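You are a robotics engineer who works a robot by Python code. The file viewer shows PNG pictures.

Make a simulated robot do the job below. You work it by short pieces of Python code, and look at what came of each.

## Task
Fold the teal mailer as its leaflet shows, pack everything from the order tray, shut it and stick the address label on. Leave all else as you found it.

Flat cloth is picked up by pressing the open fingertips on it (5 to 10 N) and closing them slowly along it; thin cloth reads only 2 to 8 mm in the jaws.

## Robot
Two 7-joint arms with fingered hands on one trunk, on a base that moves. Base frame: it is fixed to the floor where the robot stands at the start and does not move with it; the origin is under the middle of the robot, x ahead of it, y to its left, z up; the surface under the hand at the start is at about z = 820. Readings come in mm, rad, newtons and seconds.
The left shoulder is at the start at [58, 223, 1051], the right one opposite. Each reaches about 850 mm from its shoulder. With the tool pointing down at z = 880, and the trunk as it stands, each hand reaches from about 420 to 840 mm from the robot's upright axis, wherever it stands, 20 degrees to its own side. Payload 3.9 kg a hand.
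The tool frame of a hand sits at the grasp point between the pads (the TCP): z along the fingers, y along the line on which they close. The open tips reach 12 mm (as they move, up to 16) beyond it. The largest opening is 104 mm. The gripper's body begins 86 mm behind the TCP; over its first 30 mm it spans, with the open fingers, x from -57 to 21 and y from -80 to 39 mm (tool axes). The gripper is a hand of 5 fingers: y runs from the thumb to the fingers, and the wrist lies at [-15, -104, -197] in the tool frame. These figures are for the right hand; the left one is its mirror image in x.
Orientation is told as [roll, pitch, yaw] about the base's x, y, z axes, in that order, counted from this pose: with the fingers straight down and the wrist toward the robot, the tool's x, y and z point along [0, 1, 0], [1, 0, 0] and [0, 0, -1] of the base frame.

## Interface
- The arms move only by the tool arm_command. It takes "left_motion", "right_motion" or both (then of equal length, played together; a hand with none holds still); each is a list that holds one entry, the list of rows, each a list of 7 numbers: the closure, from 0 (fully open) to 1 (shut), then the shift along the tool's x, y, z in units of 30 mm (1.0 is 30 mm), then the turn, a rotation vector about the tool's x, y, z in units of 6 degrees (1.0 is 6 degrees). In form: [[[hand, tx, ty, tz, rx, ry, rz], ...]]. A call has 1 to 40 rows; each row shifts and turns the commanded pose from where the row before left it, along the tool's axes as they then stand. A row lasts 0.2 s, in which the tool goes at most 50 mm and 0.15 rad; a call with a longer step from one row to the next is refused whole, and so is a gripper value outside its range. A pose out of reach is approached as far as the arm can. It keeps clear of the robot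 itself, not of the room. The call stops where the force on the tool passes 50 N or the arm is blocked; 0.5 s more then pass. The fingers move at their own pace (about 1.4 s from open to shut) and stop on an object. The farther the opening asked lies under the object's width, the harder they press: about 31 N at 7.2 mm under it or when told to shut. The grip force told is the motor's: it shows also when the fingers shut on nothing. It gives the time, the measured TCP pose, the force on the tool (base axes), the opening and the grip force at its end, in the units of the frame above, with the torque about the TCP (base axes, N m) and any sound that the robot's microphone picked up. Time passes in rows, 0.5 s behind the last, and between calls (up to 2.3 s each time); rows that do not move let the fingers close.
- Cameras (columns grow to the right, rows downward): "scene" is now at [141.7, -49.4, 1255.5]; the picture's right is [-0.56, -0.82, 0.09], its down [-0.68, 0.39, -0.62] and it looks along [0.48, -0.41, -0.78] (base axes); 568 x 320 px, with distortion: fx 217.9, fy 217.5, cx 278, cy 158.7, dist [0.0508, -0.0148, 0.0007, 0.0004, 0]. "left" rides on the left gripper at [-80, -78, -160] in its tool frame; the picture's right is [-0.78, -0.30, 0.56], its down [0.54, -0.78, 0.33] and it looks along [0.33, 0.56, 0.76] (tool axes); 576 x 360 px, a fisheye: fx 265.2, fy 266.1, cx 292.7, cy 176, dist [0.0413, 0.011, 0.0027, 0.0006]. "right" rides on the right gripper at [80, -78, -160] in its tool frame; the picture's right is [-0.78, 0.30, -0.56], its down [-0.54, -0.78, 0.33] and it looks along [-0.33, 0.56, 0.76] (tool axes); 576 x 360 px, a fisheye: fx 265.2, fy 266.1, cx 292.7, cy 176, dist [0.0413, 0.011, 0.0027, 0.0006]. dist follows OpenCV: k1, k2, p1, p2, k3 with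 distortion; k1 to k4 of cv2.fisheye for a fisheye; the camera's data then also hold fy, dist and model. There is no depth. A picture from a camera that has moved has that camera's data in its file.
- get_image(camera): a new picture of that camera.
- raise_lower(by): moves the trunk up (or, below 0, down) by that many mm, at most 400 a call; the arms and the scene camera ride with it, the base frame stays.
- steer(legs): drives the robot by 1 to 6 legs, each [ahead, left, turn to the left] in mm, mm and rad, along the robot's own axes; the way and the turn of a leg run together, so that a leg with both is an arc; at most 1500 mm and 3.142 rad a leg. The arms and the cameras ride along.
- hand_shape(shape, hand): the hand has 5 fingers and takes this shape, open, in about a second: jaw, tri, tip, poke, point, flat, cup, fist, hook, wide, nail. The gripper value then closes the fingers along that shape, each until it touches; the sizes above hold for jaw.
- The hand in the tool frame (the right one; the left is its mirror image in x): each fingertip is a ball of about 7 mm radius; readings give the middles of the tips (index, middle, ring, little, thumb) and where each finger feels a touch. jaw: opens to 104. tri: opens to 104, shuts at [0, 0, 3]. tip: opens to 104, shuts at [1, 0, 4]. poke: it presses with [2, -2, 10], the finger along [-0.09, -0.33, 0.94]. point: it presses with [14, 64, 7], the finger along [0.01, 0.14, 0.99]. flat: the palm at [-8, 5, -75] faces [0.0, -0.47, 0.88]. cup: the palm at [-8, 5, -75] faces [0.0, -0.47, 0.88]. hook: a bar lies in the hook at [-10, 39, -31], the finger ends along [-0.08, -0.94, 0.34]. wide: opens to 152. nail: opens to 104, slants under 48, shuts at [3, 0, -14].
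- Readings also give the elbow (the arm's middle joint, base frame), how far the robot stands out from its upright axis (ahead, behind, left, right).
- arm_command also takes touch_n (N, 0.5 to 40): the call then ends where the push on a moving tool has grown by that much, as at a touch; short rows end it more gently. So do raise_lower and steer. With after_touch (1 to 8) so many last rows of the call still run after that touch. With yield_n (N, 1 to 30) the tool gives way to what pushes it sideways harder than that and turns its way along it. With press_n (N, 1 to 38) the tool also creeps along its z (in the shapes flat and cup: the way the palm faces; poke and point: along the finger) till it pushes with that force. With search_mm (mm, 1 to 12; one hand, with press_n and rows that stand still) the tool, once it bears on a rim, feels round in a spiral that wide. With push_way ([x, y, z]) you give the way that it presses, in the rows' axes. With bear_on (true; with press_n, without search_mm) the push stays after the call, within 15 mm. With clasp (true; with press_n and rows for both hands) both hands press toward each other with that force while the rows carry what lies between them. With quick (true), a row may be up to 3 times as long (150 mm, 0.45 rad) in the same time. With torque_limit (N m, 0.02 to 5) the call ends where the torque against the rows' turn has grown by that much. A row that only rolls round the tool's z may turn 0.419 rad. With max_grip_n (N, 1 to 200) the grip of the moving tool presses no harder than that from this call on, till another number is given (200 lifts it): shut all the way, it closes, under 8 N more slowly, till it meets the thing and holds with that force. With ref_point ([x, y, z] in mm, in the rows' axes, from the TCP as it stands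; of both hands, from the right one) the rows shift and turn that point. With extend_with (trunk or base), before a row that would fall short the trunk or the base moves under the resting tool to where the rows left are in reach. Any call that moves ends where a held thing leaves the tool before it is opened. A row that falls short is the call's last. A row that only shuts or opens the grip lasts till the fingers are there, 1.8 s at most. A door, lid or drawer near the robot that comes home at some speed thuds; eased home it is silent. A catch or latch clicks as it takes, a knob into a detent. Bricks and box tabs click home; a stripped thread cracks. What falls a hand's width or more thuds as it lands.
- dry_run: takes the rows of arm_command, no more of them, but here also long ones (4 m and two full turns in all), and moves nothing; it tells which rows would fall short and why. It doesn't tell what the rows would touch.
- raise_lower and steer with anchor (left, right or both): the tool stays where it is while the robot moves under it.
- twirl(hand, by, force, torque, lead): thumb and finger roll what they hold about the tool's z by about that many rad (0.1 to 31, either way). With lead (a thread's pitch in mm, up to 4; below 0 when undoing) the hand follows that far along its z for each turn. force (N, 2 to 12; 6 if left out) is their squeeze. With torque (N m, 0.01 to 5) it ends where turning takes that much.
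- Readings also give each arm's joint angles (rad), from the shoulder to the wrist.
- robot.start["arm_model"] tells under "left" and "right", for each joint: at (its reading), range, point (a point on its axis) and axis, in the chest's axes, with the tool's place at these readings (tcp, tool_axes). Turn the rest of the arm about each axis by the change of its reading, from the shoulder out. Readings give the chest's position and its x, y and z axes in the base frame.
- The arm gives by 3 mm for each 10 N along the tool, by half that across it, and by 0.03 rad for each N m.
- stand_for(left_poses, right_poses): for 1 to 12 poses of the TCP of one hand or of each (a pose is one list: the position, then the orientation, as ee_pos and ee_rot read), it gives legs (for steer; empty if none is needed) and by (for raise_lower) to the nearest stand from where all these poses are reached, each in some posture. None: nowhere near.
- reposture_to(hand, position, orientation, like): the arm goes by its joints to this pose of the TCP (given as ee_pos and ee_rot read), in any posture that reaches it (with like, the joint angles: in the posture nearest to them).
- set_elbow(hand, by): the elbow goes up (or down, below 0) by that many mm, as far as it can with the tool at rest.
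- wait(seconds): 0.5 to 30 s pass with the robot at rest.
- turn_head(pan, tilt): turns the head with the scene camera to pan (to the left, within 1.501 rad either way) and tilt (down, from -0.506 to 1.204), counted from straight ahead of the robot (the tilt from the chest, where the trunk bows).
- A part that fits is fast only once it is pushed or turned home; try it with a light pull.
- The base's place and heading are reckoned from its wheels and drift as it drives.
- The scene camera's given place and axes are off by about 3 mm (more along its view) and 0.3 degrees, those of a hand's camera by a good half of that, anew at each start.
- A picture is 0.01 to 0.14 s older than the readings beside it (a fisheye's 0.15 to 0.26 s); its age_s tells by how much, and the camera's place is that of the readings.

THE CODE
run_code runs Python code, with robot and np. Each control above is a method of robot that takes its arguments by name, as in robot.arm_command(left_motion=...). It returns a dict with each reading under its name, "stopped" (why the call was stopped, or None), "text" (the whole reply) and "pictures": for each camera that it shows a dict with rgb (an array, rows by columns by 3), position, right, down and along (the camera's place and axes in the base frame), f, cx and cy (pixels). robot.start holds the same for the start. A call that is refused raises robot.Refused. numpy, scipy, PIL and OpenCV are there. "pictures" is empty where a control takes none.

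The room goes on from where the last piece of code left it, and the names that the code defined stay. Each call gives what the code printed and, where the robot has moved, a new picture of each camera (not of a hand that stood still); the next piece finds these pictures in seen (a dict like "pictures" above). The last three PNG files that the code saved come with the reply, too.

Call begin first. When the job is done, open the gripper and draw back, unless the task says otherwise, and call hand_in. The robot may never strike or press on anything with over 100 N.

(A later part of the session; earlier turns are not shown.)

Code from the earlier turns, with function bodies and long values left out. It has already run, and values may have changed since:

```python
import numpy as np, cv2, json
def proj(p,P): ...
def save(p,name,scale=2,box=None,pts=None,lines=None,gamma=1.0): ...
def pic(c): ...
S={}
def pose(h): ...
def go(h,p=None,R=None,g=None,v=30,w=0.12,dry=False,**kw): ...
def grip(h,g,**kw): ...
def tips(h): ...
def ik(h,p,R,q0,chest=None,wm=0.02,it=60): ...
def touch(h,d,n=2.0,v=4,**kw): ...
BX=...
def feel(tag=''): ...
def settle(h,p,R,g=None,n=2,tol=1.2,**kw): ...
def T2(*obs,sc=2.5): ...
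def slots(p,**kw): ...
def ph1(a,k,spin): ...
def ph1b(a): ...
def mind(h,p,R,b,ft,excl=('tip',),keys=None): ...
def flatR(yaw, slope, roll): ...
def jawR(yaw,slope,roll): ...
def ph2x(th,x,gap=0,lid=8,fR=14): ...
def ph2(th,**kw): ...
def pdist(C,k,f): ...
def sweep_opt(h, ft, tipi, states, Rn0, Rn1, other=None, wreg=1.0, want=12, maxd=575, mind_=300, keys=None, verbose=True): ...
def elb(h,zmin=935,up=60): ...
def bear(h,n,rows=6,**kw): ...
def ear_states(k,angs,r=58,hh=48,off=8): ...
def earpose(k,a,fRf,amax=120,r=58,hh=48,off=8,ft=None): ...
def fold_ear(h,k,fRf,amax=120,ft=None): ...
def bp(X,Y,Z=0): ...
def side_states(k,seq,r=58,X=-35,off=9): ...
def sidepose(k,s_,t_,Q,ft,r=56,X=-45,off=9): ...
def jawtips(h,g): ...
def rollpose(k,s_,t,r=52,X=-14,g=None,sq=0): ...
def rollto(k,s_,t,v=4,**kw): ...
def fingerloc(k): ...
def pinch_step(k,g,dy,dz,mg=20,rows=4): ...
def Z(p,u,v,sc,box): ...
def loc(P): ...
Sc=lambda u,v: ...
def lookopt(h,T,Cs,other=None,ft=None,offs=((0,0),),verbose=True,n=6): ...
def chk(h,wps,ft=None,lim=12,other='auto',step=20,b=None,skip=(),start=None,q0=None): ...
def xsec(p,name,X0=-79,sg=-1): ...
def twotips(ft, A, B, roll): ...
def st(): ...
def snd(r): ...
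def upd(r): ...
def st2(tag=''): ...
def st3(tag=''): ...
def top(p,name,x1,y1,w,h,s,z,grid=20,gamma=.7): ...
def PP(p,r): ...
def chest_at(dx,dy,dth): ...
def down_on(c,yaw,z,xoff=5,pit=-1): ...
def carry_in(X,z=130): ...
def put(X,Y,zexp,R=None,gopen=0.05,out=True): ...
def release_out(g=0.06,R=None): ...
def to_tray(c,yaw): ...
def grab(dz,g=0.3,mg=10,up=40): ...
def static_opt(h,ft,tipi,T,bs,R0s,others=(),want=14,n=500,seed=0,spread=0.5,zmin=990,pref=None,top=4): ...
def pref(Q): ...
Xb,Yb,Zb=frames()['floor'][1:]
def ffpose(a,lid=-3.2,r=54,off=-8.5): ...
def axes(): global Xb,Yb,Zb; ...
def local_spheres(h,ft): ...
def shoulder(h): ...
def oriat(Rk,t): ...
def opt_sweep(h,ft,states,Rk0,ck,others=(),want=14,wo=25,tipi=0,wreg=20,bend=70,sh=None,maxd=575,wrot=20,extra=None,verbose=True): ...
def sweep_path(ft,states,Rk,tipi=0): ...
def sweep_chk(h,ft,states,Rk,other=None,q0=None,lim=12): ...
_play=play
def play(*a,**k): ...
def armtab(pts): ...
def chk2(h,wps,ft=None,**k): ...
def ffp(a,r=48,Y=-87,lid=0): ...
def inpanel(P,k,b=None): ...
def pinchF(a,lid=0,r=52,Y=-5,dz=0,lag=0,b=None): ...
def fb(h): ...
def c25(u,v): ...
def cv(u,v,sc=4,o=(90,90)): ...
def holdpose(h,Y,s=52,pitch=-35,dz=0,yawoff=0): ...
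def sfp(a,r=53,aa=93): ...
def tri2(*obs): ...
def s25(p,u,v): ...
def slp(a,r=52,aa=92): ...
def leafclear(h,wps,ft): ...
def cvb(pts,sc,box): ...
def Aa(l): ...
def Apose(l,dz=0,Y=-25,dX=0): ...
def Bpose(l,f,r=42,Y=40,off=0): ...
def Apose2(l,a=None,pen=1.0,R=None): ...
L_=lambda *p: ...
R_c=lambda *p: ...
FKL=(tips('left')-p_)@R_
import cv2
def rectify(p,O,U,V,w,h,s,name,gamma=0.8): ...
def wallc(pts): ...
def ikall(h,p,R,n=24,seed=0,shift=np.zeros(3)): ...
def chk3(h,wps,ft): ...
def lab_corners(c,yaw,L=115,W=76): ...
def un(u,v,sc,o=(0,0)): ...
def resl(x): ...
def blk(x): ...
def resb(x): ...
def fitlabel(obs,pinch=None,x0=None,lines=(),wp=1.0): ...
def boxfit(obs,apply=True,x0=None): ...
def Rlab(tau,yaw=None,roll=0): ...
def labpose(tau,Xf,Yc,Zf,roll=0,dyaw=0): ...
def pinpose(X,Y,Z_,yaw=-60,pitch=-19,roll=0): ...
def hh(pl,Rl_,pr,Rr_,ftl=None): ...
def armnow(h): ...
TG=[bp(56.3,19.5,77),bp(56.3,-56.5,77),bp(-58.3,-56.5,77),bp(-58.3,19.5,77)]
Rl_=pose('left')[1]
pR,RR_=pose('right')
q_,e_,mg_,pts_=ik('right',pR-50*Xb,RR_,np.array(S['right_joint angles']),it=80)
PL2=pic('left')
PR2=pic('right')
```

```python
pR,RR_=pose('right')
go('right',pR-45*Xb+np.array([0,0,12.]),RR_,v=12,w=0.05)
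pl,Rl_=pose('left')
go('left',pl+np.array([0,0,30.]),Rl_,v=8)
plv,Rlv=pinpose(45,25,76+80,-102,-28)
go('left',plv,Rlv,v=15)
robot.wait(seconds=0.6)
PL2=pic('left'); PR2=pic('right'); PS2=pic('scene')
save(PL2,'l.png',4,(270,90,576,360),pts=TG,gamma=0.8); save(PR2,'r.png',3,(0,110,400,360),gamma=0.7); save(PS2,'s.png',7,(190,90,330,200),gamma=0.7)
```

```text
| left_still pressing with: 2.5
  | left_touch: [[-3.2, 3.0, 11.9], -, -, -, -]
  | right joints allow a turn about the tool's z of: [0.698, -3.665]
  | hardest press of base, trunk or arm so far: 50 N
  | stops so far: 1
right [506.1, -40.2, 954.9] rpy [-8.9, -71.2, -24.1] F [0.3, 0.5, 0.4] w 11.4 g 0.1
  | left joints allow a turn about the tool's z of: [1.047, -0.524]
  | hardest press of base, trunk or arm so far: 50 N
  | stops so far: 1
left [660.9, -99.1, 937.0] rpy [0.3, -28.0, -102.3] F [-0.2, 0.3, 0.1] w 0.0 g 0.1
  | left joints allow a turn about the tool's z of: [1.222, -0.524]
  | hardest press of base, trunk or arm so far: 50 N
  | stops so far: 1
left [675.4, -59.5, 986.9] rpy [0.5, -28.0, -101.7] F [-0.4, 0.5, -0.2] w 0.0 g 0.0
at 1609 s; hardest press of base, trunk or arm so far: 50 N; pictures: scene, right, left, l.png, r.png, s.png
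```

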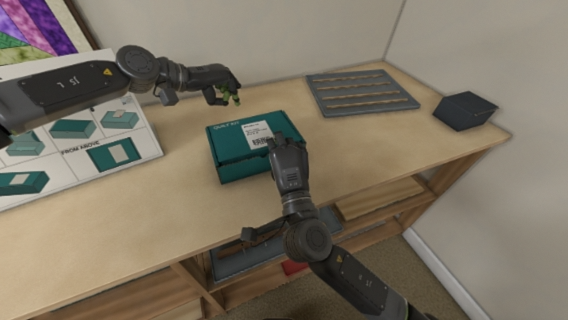

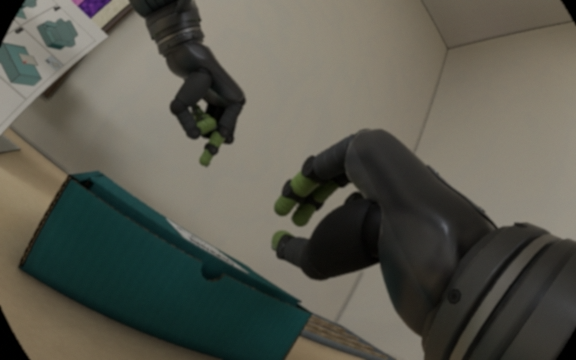

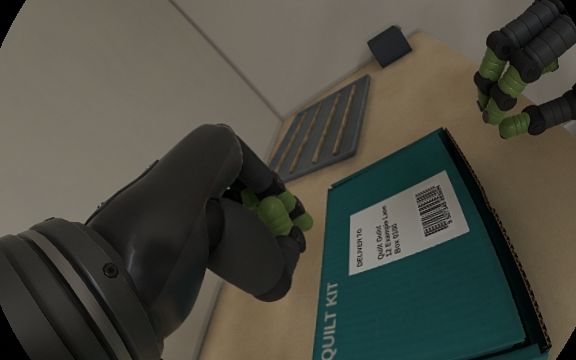

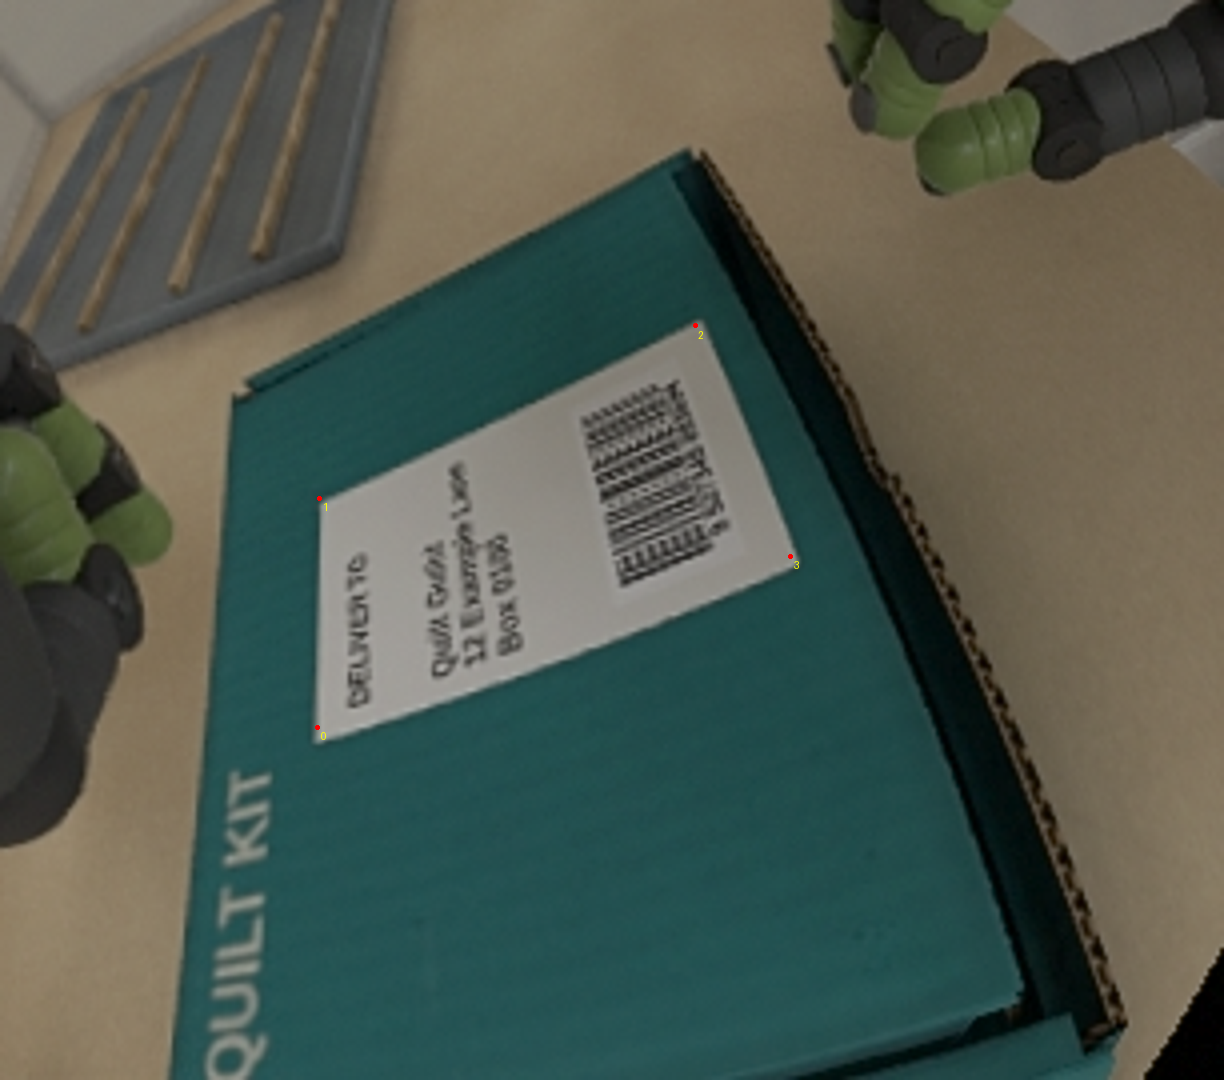

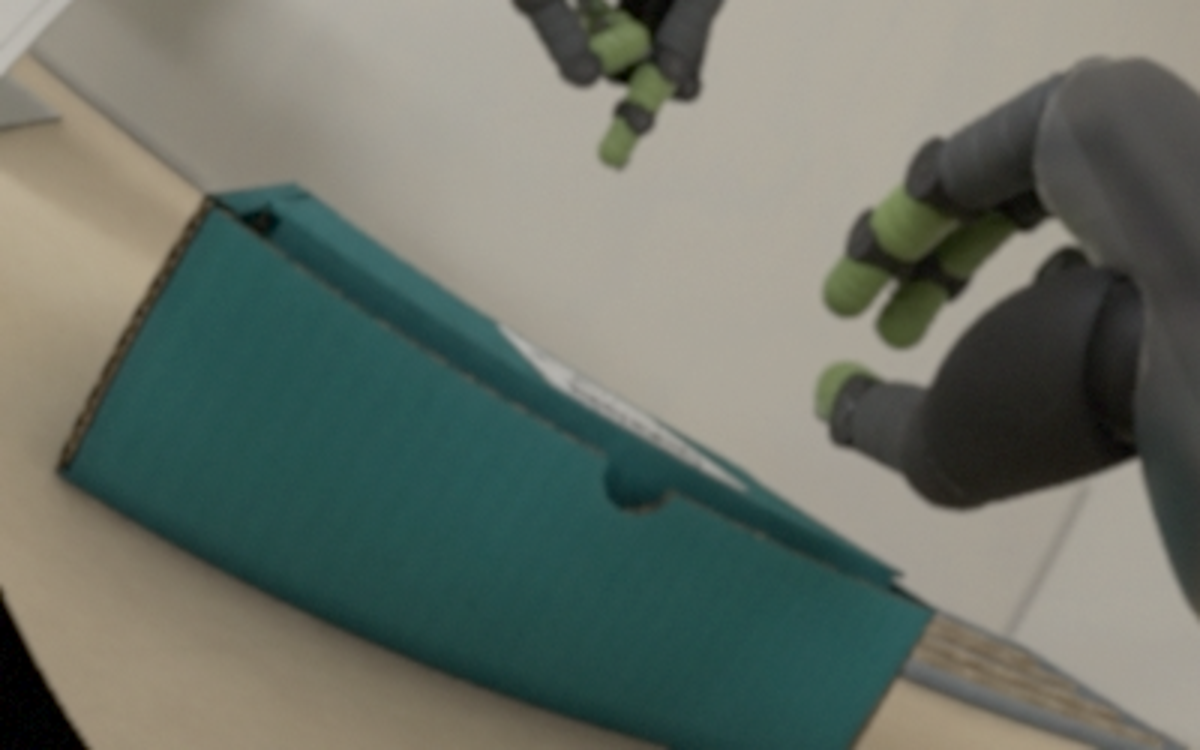

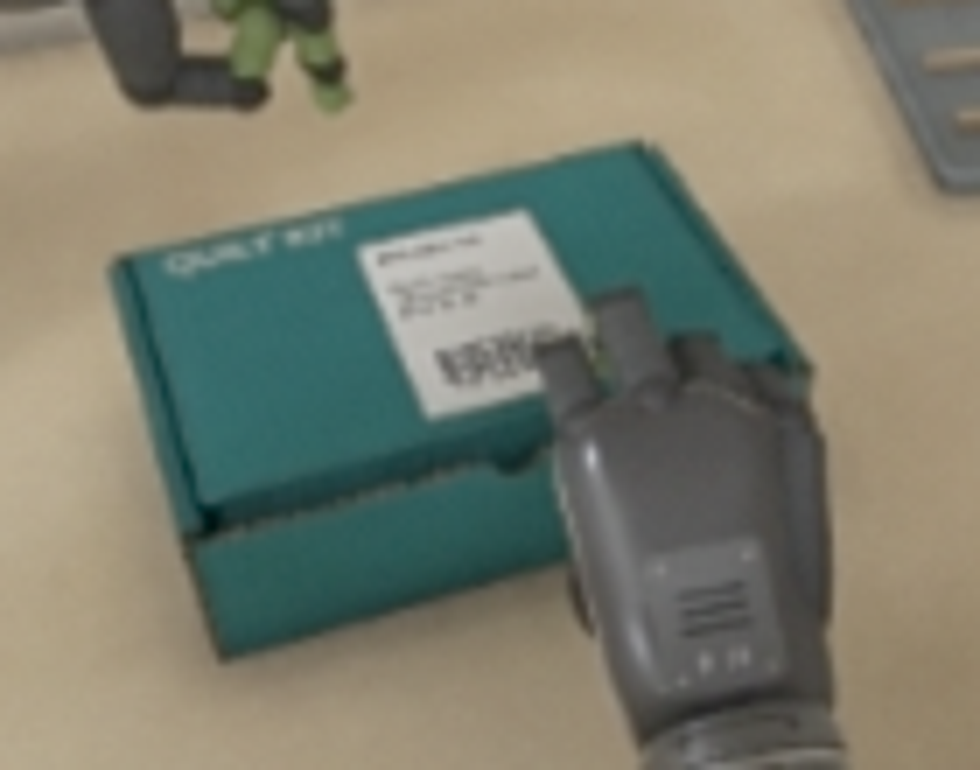

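```python
def presspt(X,Y,n=8,rows=9):
    p_,Rt=pinpose(X,Y,76+14,-102,-28)
    cur=loc(tips('left')[0])
    go('left',p_,Rt,v=14,quiet=True)
    touch('left',np.array([0,0,-30.]),n=3.0,v=3,quiet=True)
    z1=loc(tips('left')[0])
    pl,Rl_=pose('left')
    play({'left':[(pl,Rl_)]*rows},press_n=n,push_way=(Rl_.T@np.array([0,0,-1.])).tolist(),quiet=True)
    print((X,Y),'touch at',z1,'pressed',loc(tips('left')[0]),'F',S['left_contact_force'],S.get('left_mean force'),S.get('left_touch'),S['stopped'])
    pl,Rl_=pose('left')
    go('left',np.r_[pl[:2],BX['z']+76+24],Rl_,v=8,quiet=True)
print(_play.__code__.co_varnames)
presspt(0,-19)
robot.wait(seconds=0.6)
PL2=pic('left'); PR2=pic('right')
save(PL2,'l.png',3,(250,60,576,360),pts=TG,gamma=0.8); save(PR2,'r.png',3,(0,110,400,360),gamma=0.7)
```

```text
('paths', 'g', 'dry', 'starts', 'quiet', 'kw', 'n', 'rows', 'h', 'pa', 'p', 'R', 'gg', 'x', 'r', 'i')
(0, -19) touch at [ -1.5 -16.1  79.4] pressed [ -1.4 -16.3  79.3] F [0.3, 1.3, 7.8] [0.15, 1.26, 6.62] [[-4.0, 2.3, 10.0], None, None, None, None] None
at 1617 s; hardest press of base, trunk or arm so far: 50 N; pictures: scene, left, l.png, r.png
```

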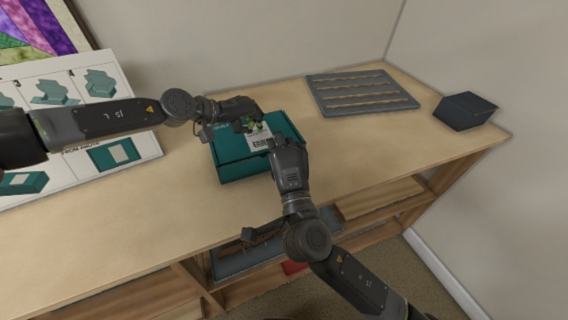

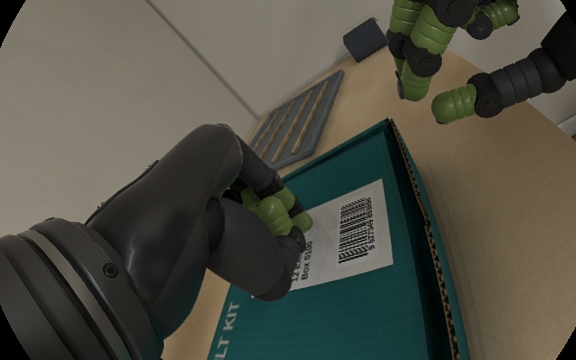

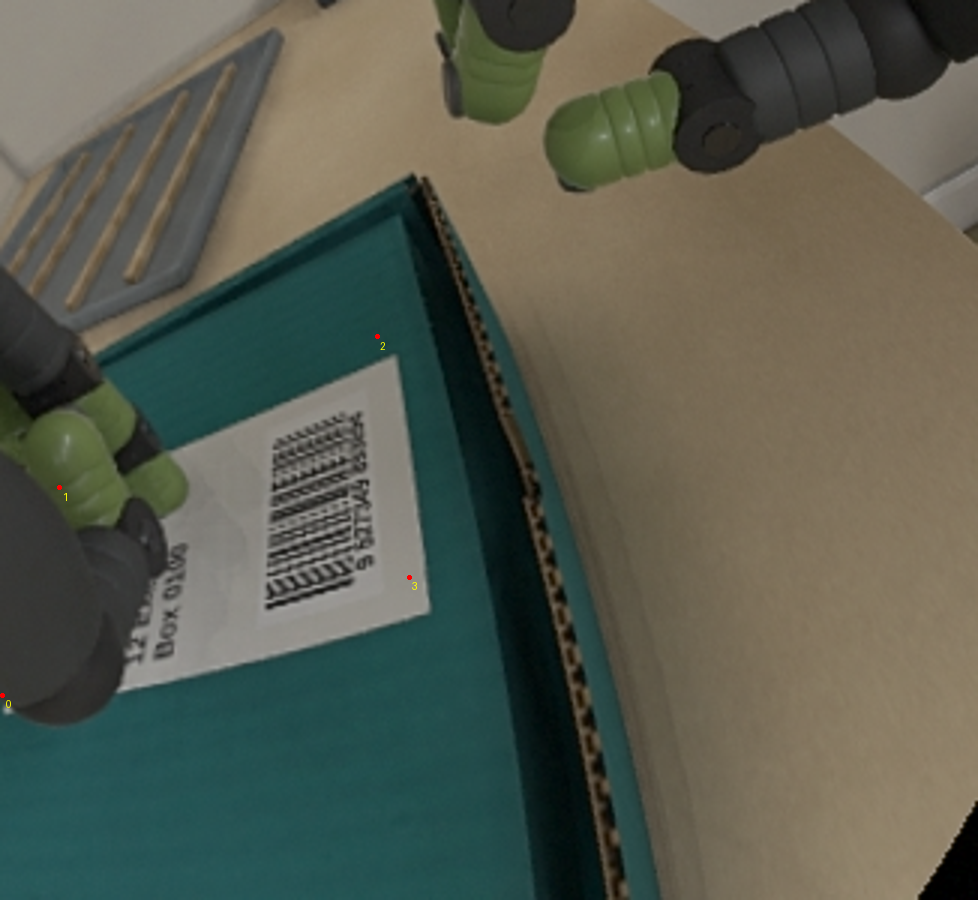

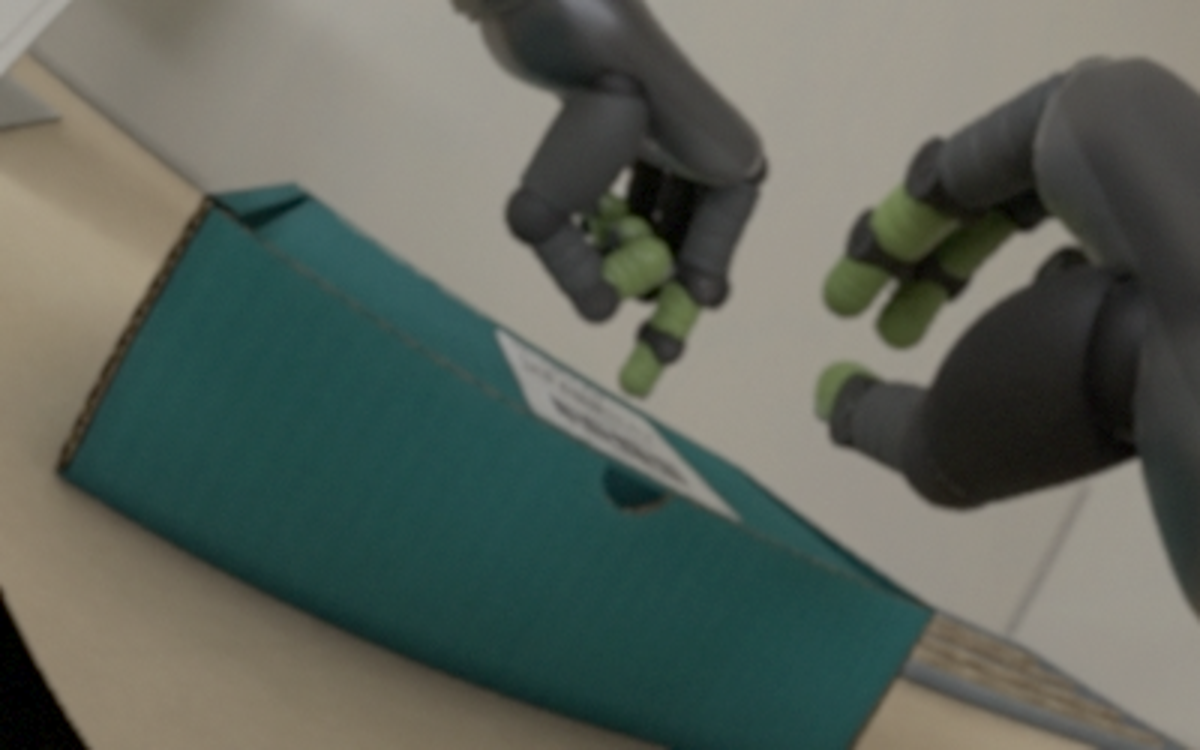

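```python
pts_list=[(-44,-19),(-44,5),(-44,-43),(0,-43),(43,-43),(43,-19),(43,5),(0,5)]
for X_,Y_ in pts_list: print(hh(*pinpose(X_,Y_,70,-102,-28),*pose('right')),end=' ')
print()
if min(hh(*pinpose(X_,Y_,70,-102,-28),*pose('right'))[0] for X_,Y_ in pts_list)>20:
    for X_,Y_ in pts_list: presspt(X_,Y_,n=8,rows=8)
    go('left',plv,Rlv,v=15)
    robot.wait(seconds=0.6)
    PL2=pic('left'); PR2=pic('right')
    save(PL2,'l.png',4,(270,90,576,360),pts=TG,gamma=0.8); save(PR2,'r.png',3,(0,110,400,360),gamma=0.7)
```

```text
(41, 'knuckle', 'tip0') (47, 'knuckle', 'tip0') (38, 'palm', 'tip0') (72, 'cam', 'f0') (88, 'cam', 'f0') (109, 'cam', 'f0') (130, 'knuckle', 'tip0') (88, 'knuckle', 'tip0') 
(-44, -19) touch at [-45.2 -18.9  80. ] pressed [-43.8 -15.7  76.9] F [-0.1, -1.0, 7.8] [-0.44, -1.33, 6.37] [[-2.9, 1.4, 8.0], None, None, None, None] None
(-44, 5) touch at [-44.5   9.1  78.1] pressed [-45.8   6.9  77. ] F [-0.3, 0.5, 8.2] [0.44, 0.4, 6.17] [[-4.5, 1.9, 9.5], None, None, None, None] None
(-44, -43) touch at [-44.1 -38.9  79.5] pressed [-45.3 -41.4  77. ] F [-1.5, -0.3, 7.7] [0.54, 0.84, 6.7] [[-3.4, 4.4, 11.1], None, None, None, None] None
(0, -43) touch at [ -1.2 -39.7  80.6] pressed [ -1.3 -39.4  80.1] F [0.6, 1.2, 7.8] [-0.39, 1.14, 6.67] [[-3.1, 3.2, 10.0], None, None, None, None] None
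(43, -43) touch at [ 43.4 -42.7  80.8] pressed [ 41.4 -37.1  81.8] F [0.7, -2.4, 7.8] [0.33, -2.1, 7.31] [[-4.8, -1.8, 8.9], None, None, None, None] None
(43, -19) touch at [ 42.4 -16.8  81.2] pressed [ 41.9 -15.6  81.1] F [-0.6, 2.2, 8.8] [-0.67, 0.9, 6.77] [[-3.0, 0.8, 10.0], None, None, None, None] None
(43, 5) touch at [41.6 10.  80.5] pressed [43.7  6.6 80.7] F [-0.3, 0.9, 7.0] [-0.45, 0.59, 6.46] [[-3.2, 3.4, 10.2], None, None, None, None] None
(0, 5) touch at [-1.4  8.9 79.2] pressed [-1.5  9.3 78.9] F [-0.5, 1.8, 7.4] [0.35, 1.17, 6.54] [[-4.7, 3.5, 10.1], None, None, None, None] None
  | left joints allow a turn about the tool's z of: [1.222, -0.524]
  | hardest press of base, trunk or arm so far: 50 N
  | stops so far: 1
left [676.7, -62.7, 987.2] rpy [-0.1, -27.7, -101.6] F [0.6, 0.2, 0.3] w 0.0 g 0.1
at 1668 s; hardest press of base, trunk or arm so far: 50 N; pictures: scene, left, l.png, r.png
```

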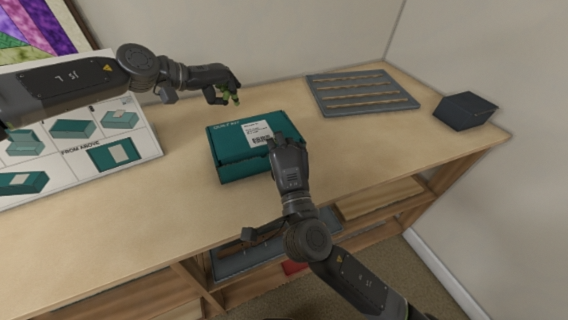

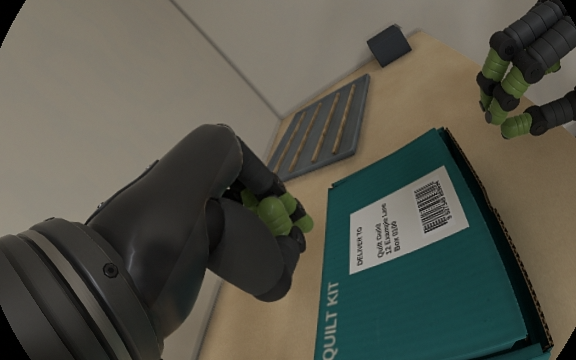

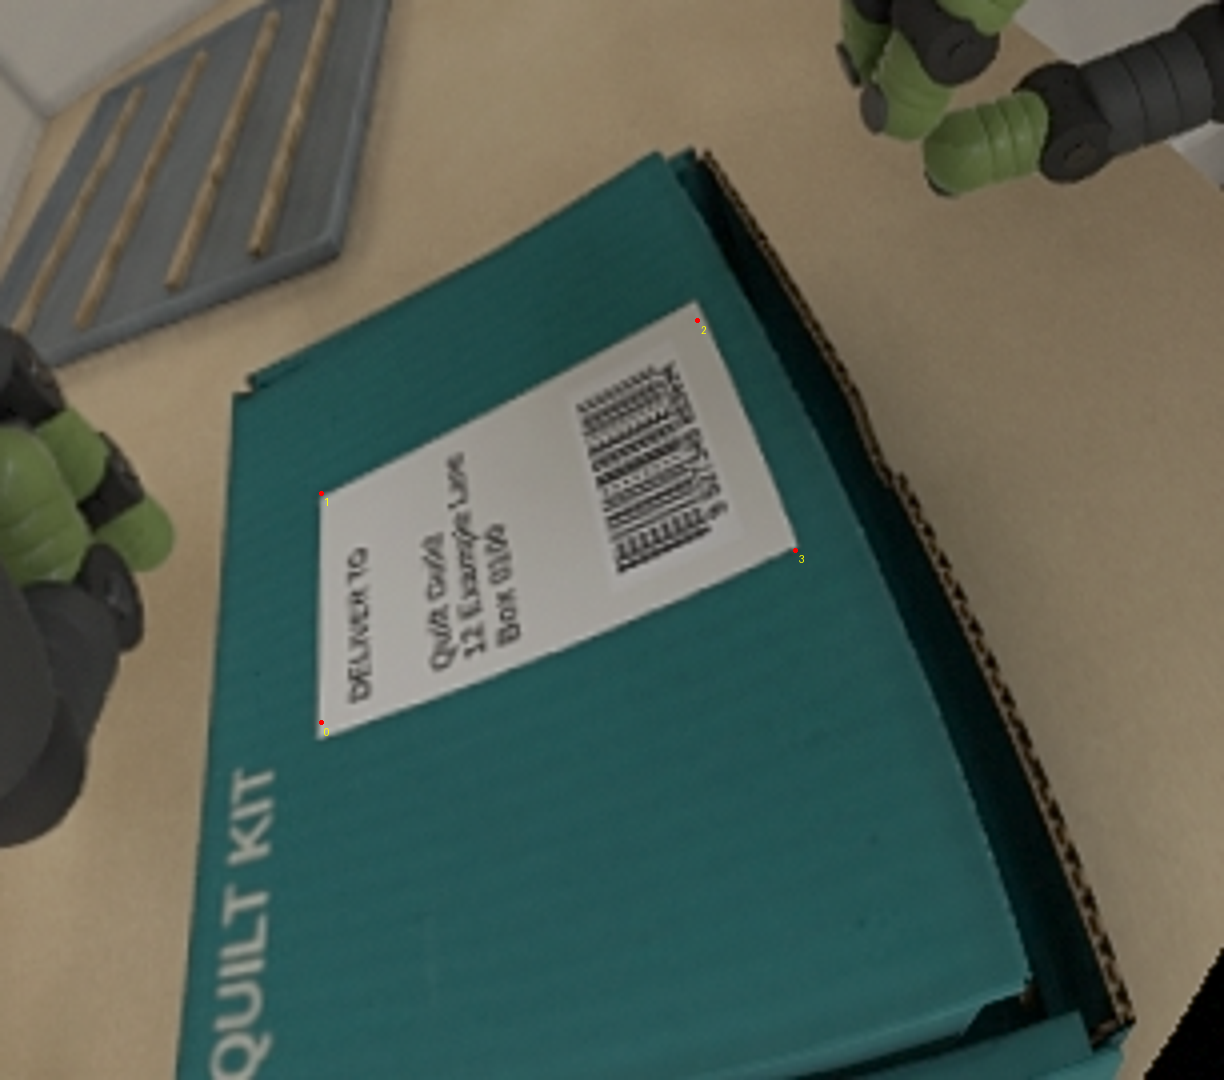

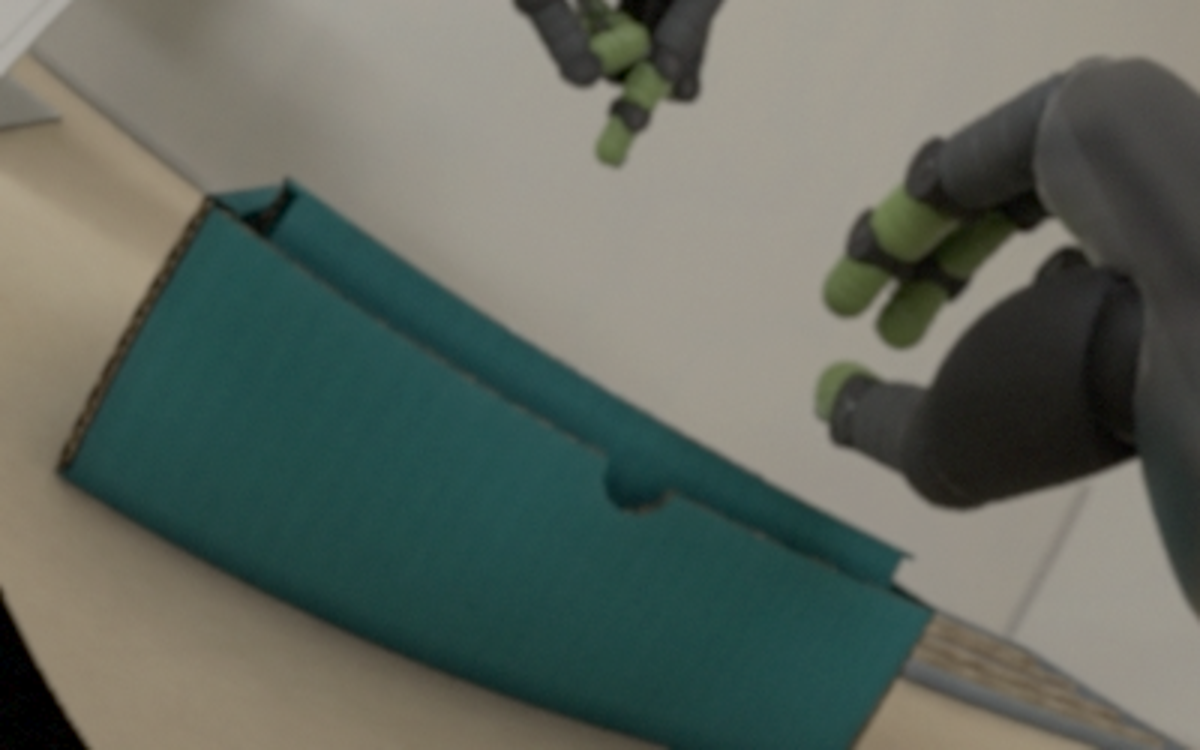

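```python
from PIL import Image, ImageDraw
def strip(pics,name,box,scale=3,cols=2,gamma=0.7):
    ims=[]
    for t_,P_ in pics:
        a_=(255*(np.asarray(P_['rgb'])/255.)**gamma).astype(np.uint8)
        im=Image.fromarray(a_).crop(box); im=im.resize((int(im.width*scale),int(im.height*scale)),Image.BICUBIC); ImageDraw.Draw(im).text((5,5),str(t_),fill=(255,0,0)); ims.append(im)
    w_,h_=ims[0].size; rows_=(len(ims)+cols-1)//cols; out=Image.new('RGB',(w_*cols,h_*rows_))
    for i,im in enumerate(ims): out.paste(im,((i%cols)*w_,(i//cols)*h_))
    out.save(name)
seq=[(S['clock'],pic('right'))]
for t_ in (2,5,20):
    upd(robot.wait(seconds=t_)); seq.append((S['clock'],pic('right')))
strip(seq,'r.png',(50,150,330,340),2.5)
```

```text
at 1695 s; hardest press of base, trunk or arm so far: 50 N; pictures: scene, r.png
```

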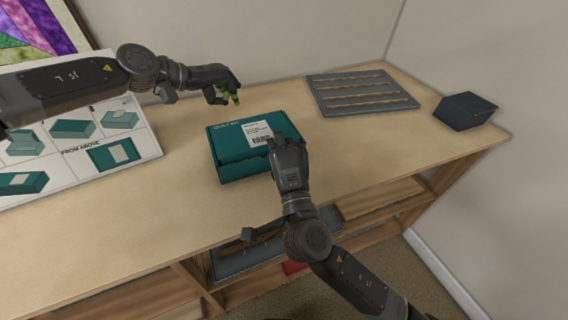

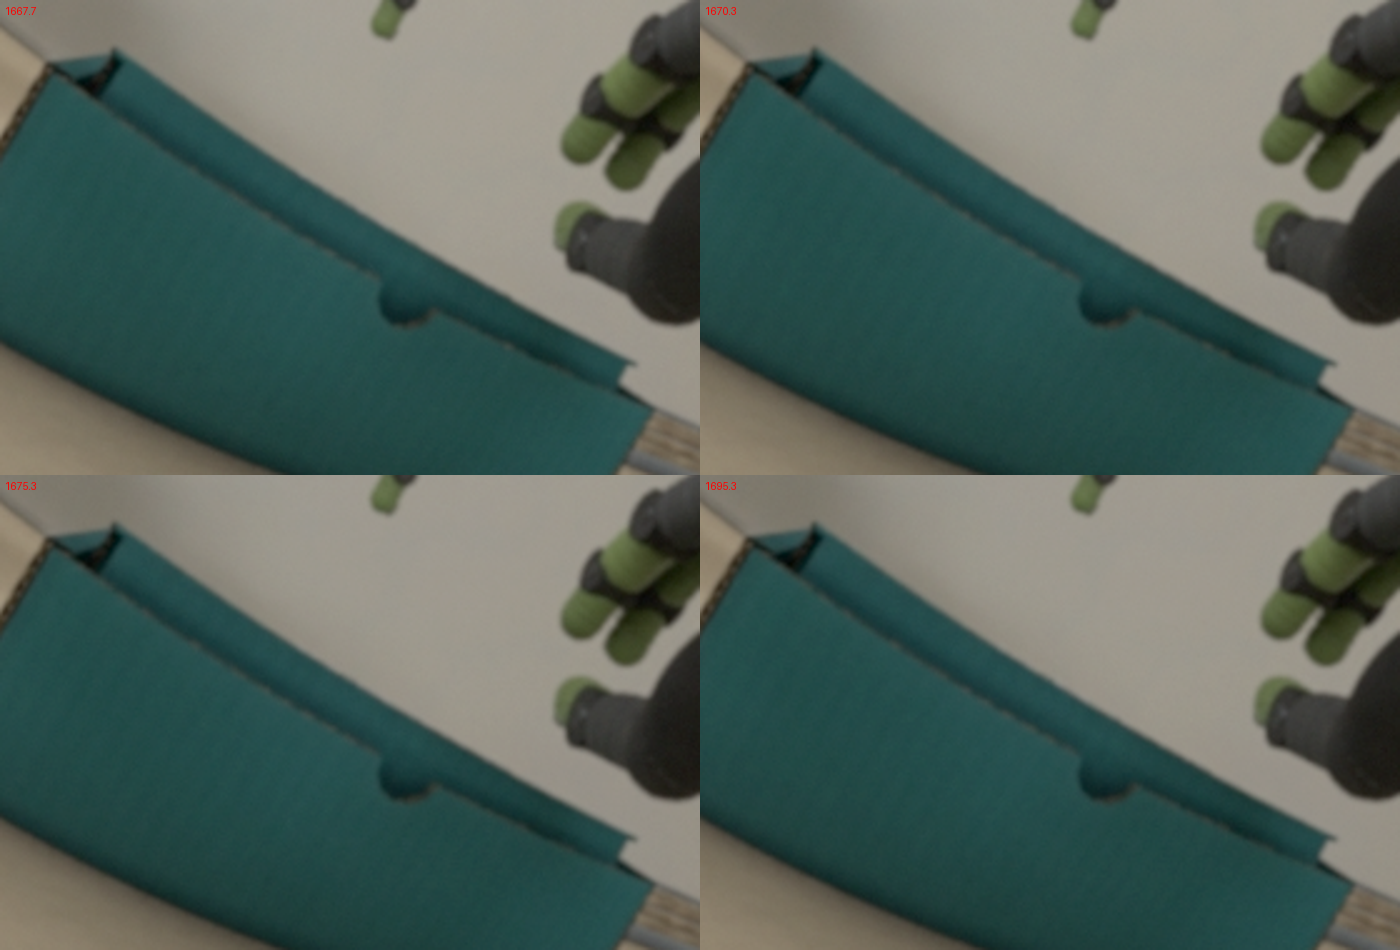

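```python
p_,Rt=pinpose(-55,55,76+24,-102,-28)
print(hh(p_,Rt,*pose('right')))
go('left',p_,Rt,v=14,quiet=True)
seq=[('before',pic('right'))]
touch('left',np.array([0,0,-40.]),n=3.0,v=2,quiet=True)
feel('down'); print(loc(tips('left')[0]),fb('left')); seq.append(('down',pic('right')))
for dz in (3,4,6,12):
    pl,Rl_=pose('left'); go('left',pl+np.array([0,0,dz*1.]),Rl_,v=1.5,quiet=True)
    feel('up'); print(loc(tips('left')[0]),fb('left'),S.get('left_touch')); seq.append((str(loc(tips('left')[0])),pic('right')))
strip(seq,'r.png',(50,130,330,330),2.3)
```

```text
(63, 'f0', 'tip0')
down L [0.36, 0.41, 1.58] [0] R [-0.08, 0.19, 0.11] []
[-56.6  60.4  77.2] [0.2 0.5 1.6]
up L [-0.07, 0.03, -0.18] [] R [-0.12, -0.05, 0.15] []
[-58.3  61.4  81. ] [-0.1  0.  -0.2] None
up L [0.05, 0.09, 0.3] [] R [0.31, -0.03, 0.37] []
[-58.5  61.4  83.8] [0.  0.1 0.3] None
up L [0.15, 0.14, -0.4] [] R [-0.23, -0.47, 0.19] []
[-58.9  60.1  90.3] [ 0.1  0.2 -0.4] None
up L [-0.09, 0.05, 0.06] [] R [0.26, 0.24, -0.18] []
[-57.1  60.1 102.3] [-0.1  0.   0.1] None
at 1709 s; hardest press of base, trunk or arm so far: 50 N; pictures: scene, left, r.png
```

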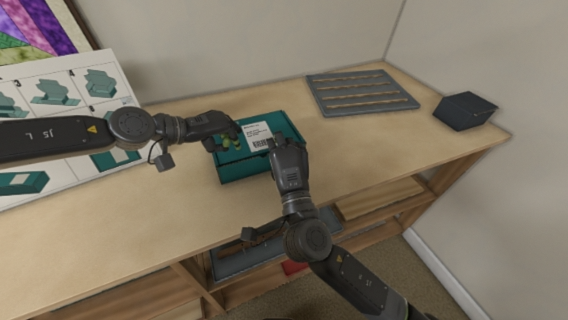

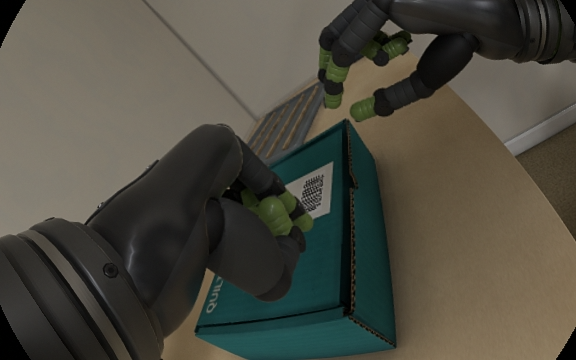

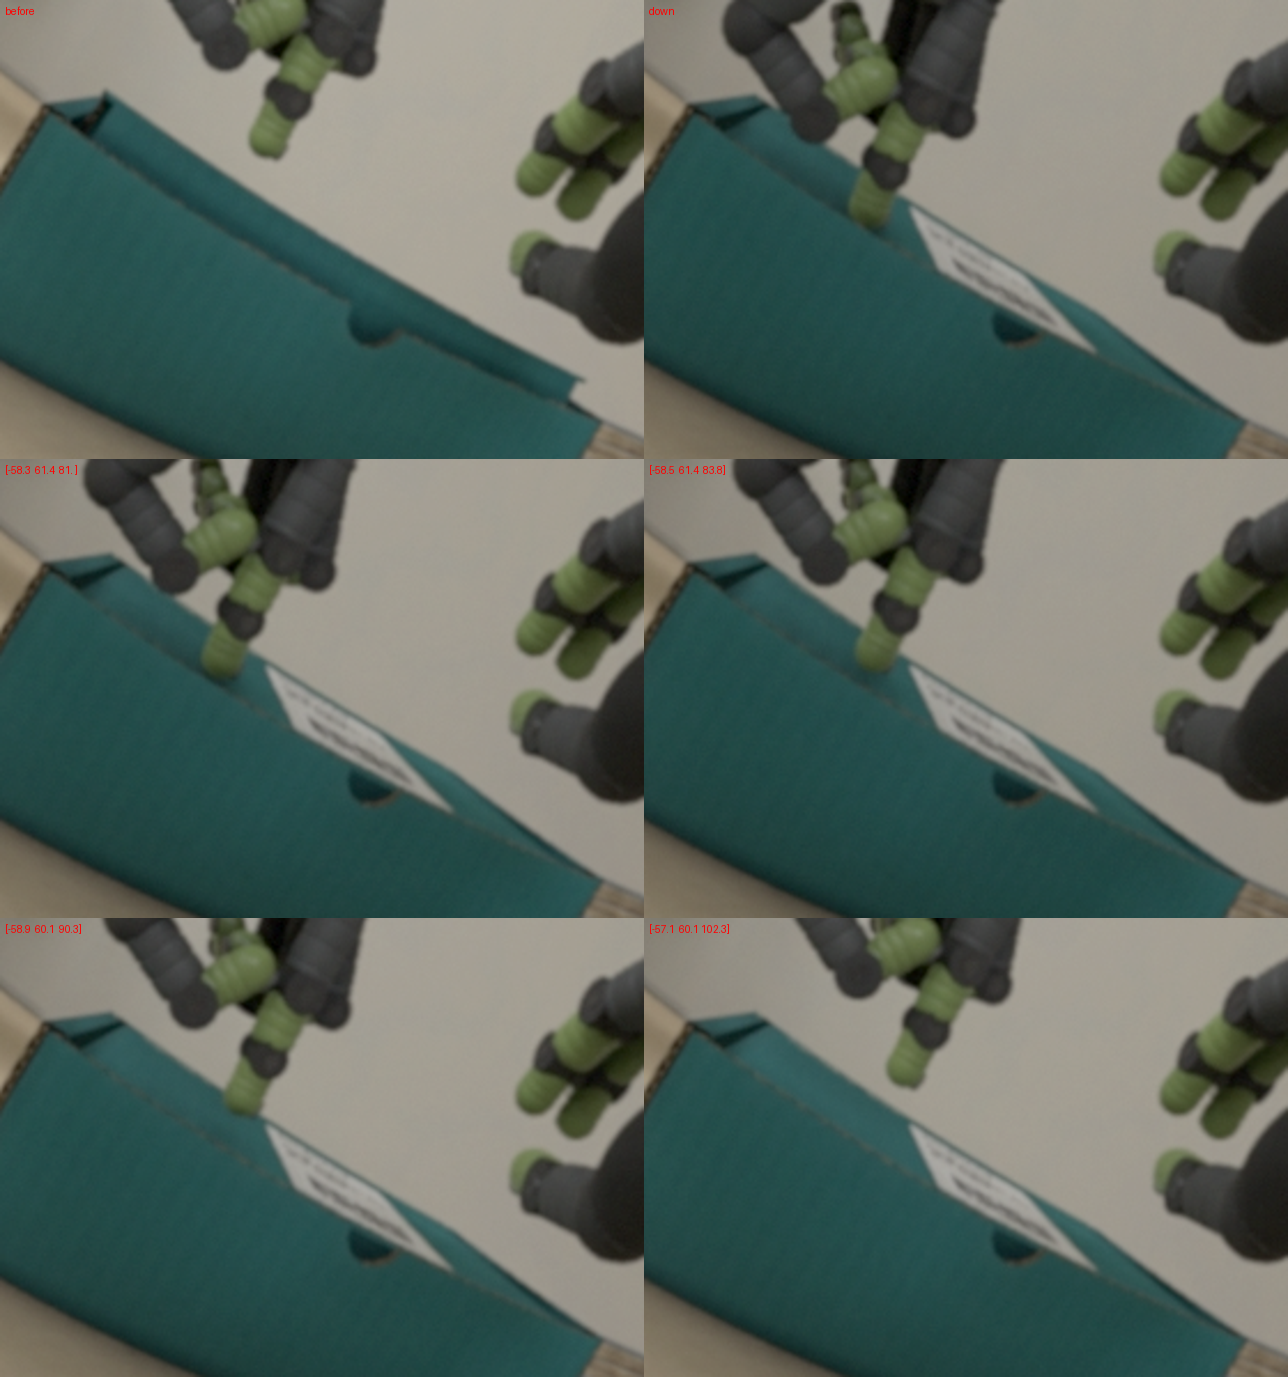

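```python
seq=[(S['clock'],pic('right'))]
upd(robot.wait(seconds=30)); seq.append((S['clock'],pic('right')))
p_,Rt=pinpose(-20,117,76+16,-102,-28)
chk3('left',[(p_,Rt)],FKL); print(leafclear('left',[(p_,Rt)],FKL))
go('left',p_,Rt,v=14,quiet=True); seq.append((S['clock'],pic('right')))
touch('left',np.array([0,0,-22.]),n=2.5,v=2,quiet=True)
feel('rim'); print(loc(tips('left')[0]),fb('left')); seq.append(('rim',pic('right')))
upd(robot.wait(seconds=5)); seq.append(('rim+5',pic('right')))
pl,Rl_=pose('left'); go('left',pl+np.array([0,0,25.]),Rl_,v=3,quiet=True); seq.append(('lifted',pic('right')))
strip(seq,'r.png',(50,130,330,330),2.3)
```

```text
3 [651.  50. 922.] ik 0 tL:tip0 15 | iL:tip0 15
n 4 ik worst 0.0 margin 0.56 elbow zmin 1106 end elbow [ 641.  518. 1106.]
   arm-table clearance min 154
   wall: arm 974 hand 871 [ 1.72  1.1  -1.81  1.75 -0.69  0.42  2.13]
163
rim L [-0.13, 0.28, 1.8] [0] R [-0.24, 0.12, 0.23] []
[-21.9 120.   82.2] [-0.2  0.2  1.8]
at 1751 s; hardest press of base, trunk or arm so far: 50 N; pictures: scene, left, r.png
```

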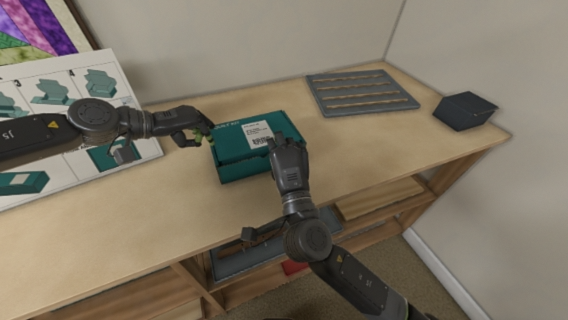

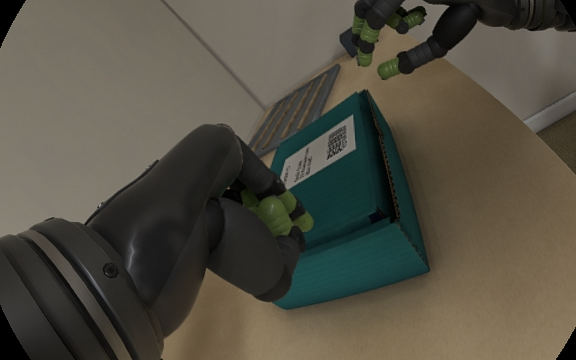

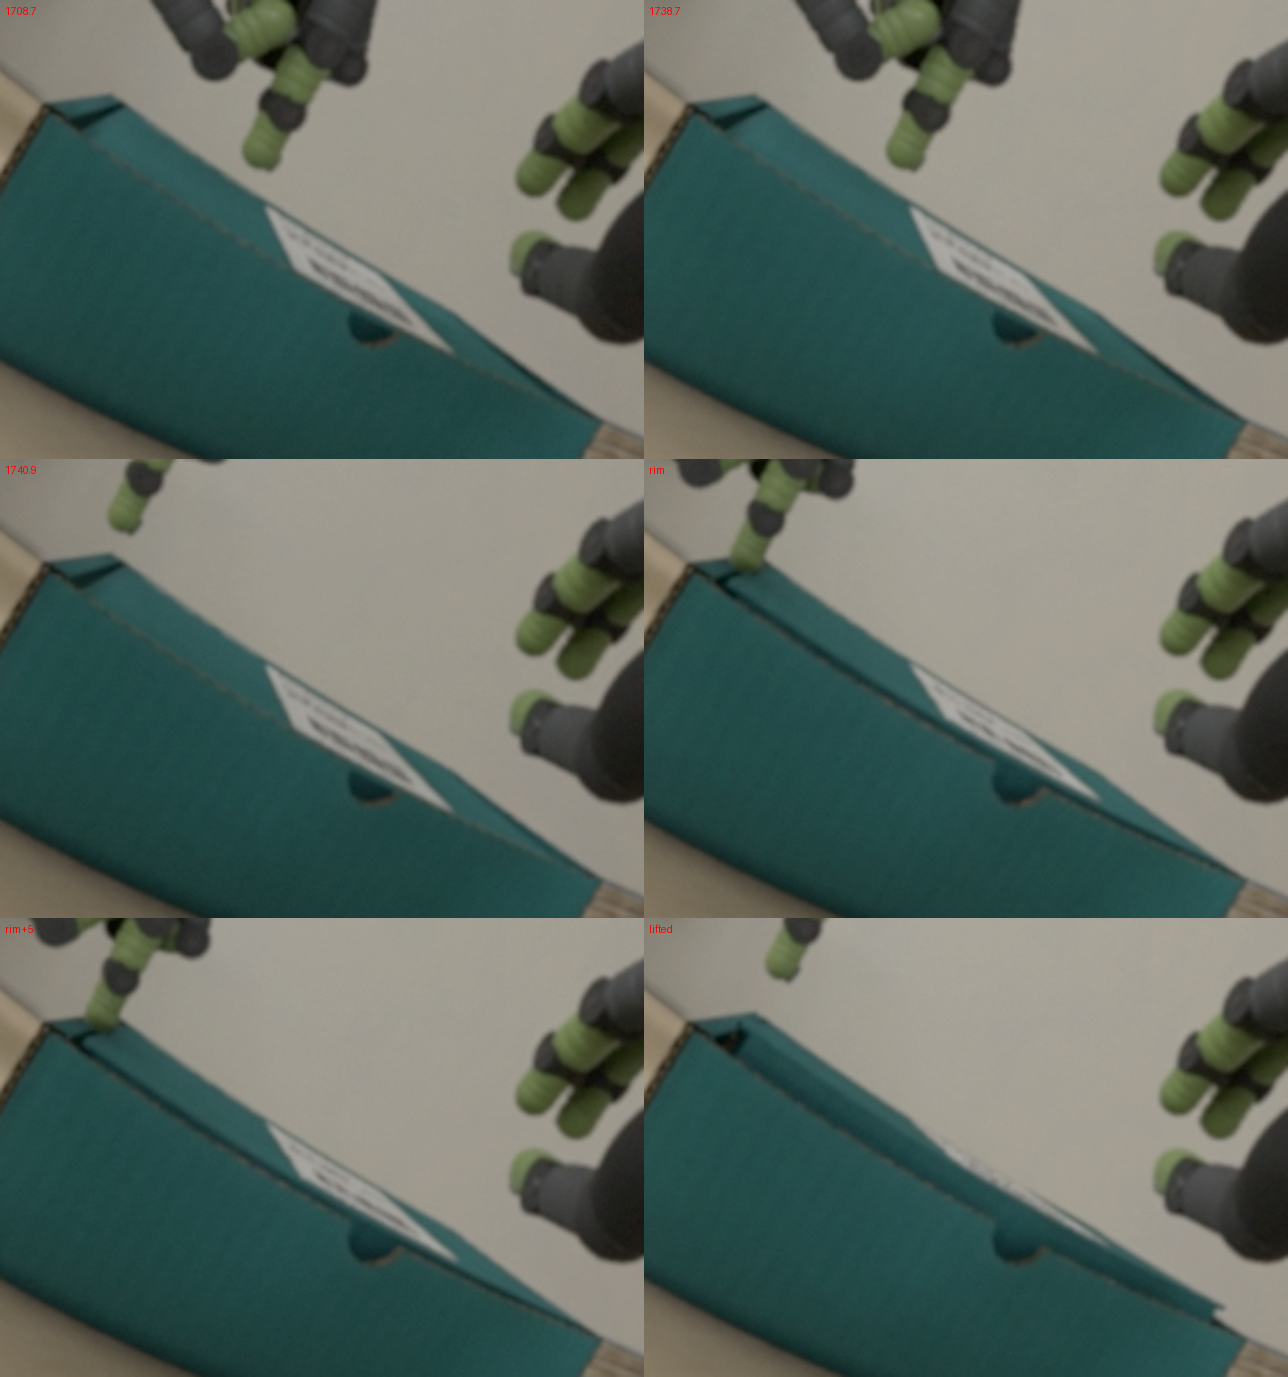

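```python
import linecache
ks=[k for k in linecache.cache if k.startswith('code')]
print(len(ks),ks[:3],ks[-3:])
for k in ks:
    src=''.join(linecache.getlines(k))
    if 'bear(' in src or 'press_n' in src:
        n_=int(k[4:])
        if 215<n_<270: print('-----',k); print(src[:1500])
```

```text
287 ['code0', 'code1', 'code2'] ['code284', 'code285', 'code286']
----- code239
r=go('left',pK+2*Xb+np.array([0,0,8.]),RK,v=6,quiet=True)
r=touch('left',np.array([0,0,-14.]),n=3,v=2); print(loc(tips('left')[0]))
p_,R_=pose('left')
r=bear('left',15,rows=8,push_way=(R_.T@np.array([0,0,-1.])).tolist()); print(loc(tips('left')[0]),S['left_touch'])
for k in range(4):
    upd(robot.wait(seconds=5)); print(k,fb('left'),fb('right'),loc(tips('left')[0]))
at 1751 s; hardest press of base, trunk or arm so far: 50 N; pictures: none, as the robot has not moved
```

```python
def lidz(P_=None):
    # height of the lid's front edge over the rim, from the silhouette in the right camera (only if above the rim)
    P_=P_ or pic('right'); a_=np.asarray(P_['rgb']).astype(float); out=[]
    for Y_ in (-100,-85):
        zs=np.arange(70,125,0.25); q=np.array(proj(P_,np.array([bp(-78,Y_,z_) for z_ in zs])))
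        v_=cv2.remap(a_[...,0].astype(np.float32),q[:,0].astype(np.float32)[None],q[:,1].astype(np.float32)[None],cv2.INTER_LINEAR)[0]
        k=np.argmax(v_>(v_[:8].mean()+v_[-8:].mean())/2); out.append(zs[k]-76)
    return out
seq=[('start',pic('right'))]; print(lidz(seq[-1][1]))
p_,Rt=pinpose(20,122,76+10,-102,-28)
go('left',p_,Rt,v=10,quiet=True); seq.append((S['clock'],pic('right'))); print(lidz(seq[-1][1]),loc(tips('left')[0]))
touch('left',np.array([0,0,-15.]),n=2.5,v=2,quiet=True); seq.append(('rim',pic('right'))); print(lidz(seq[-1][1]),loc(tips('left')[0]))
for t_ in (2,10):
    upd(robot.wait(seconds=t_)); seq.append((S['clock'],pic('right'))); print(lidz(seq[-1][1]),fb('left'))
pl,Rl_=pose('left'); go('left',pl+np.array([0,0,30.]),Rl_,v=3,quiet=True); seq.append(('lifted',pic('right'))); print(lidz(seq[-1][1]))
strip(seq,'r.png',(50,130,330,330),2.3)
```

```text
[np.float64(-6.0), np.float64(-2.75)]
[np.float64(-6.0), np.float64(-2.75)] [ 18.9 124.6  91.8]
[np.float64(-6.0), np.float64(-2.5)] [ 18.5 125.2  83. ]
[np.float64(-6.0), np.float64(-3.0)] [-0.3  0.2  1.5]
[np.float64(-6.0), np.float64(17.75)] [-0.4  0.1  1.4]
[np.float64(-6.0), np.float64(-2.0)]
at 1769 s; hardest press of base, trunk or arm so far: 50 N; pictures: scene, left, r.png
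```

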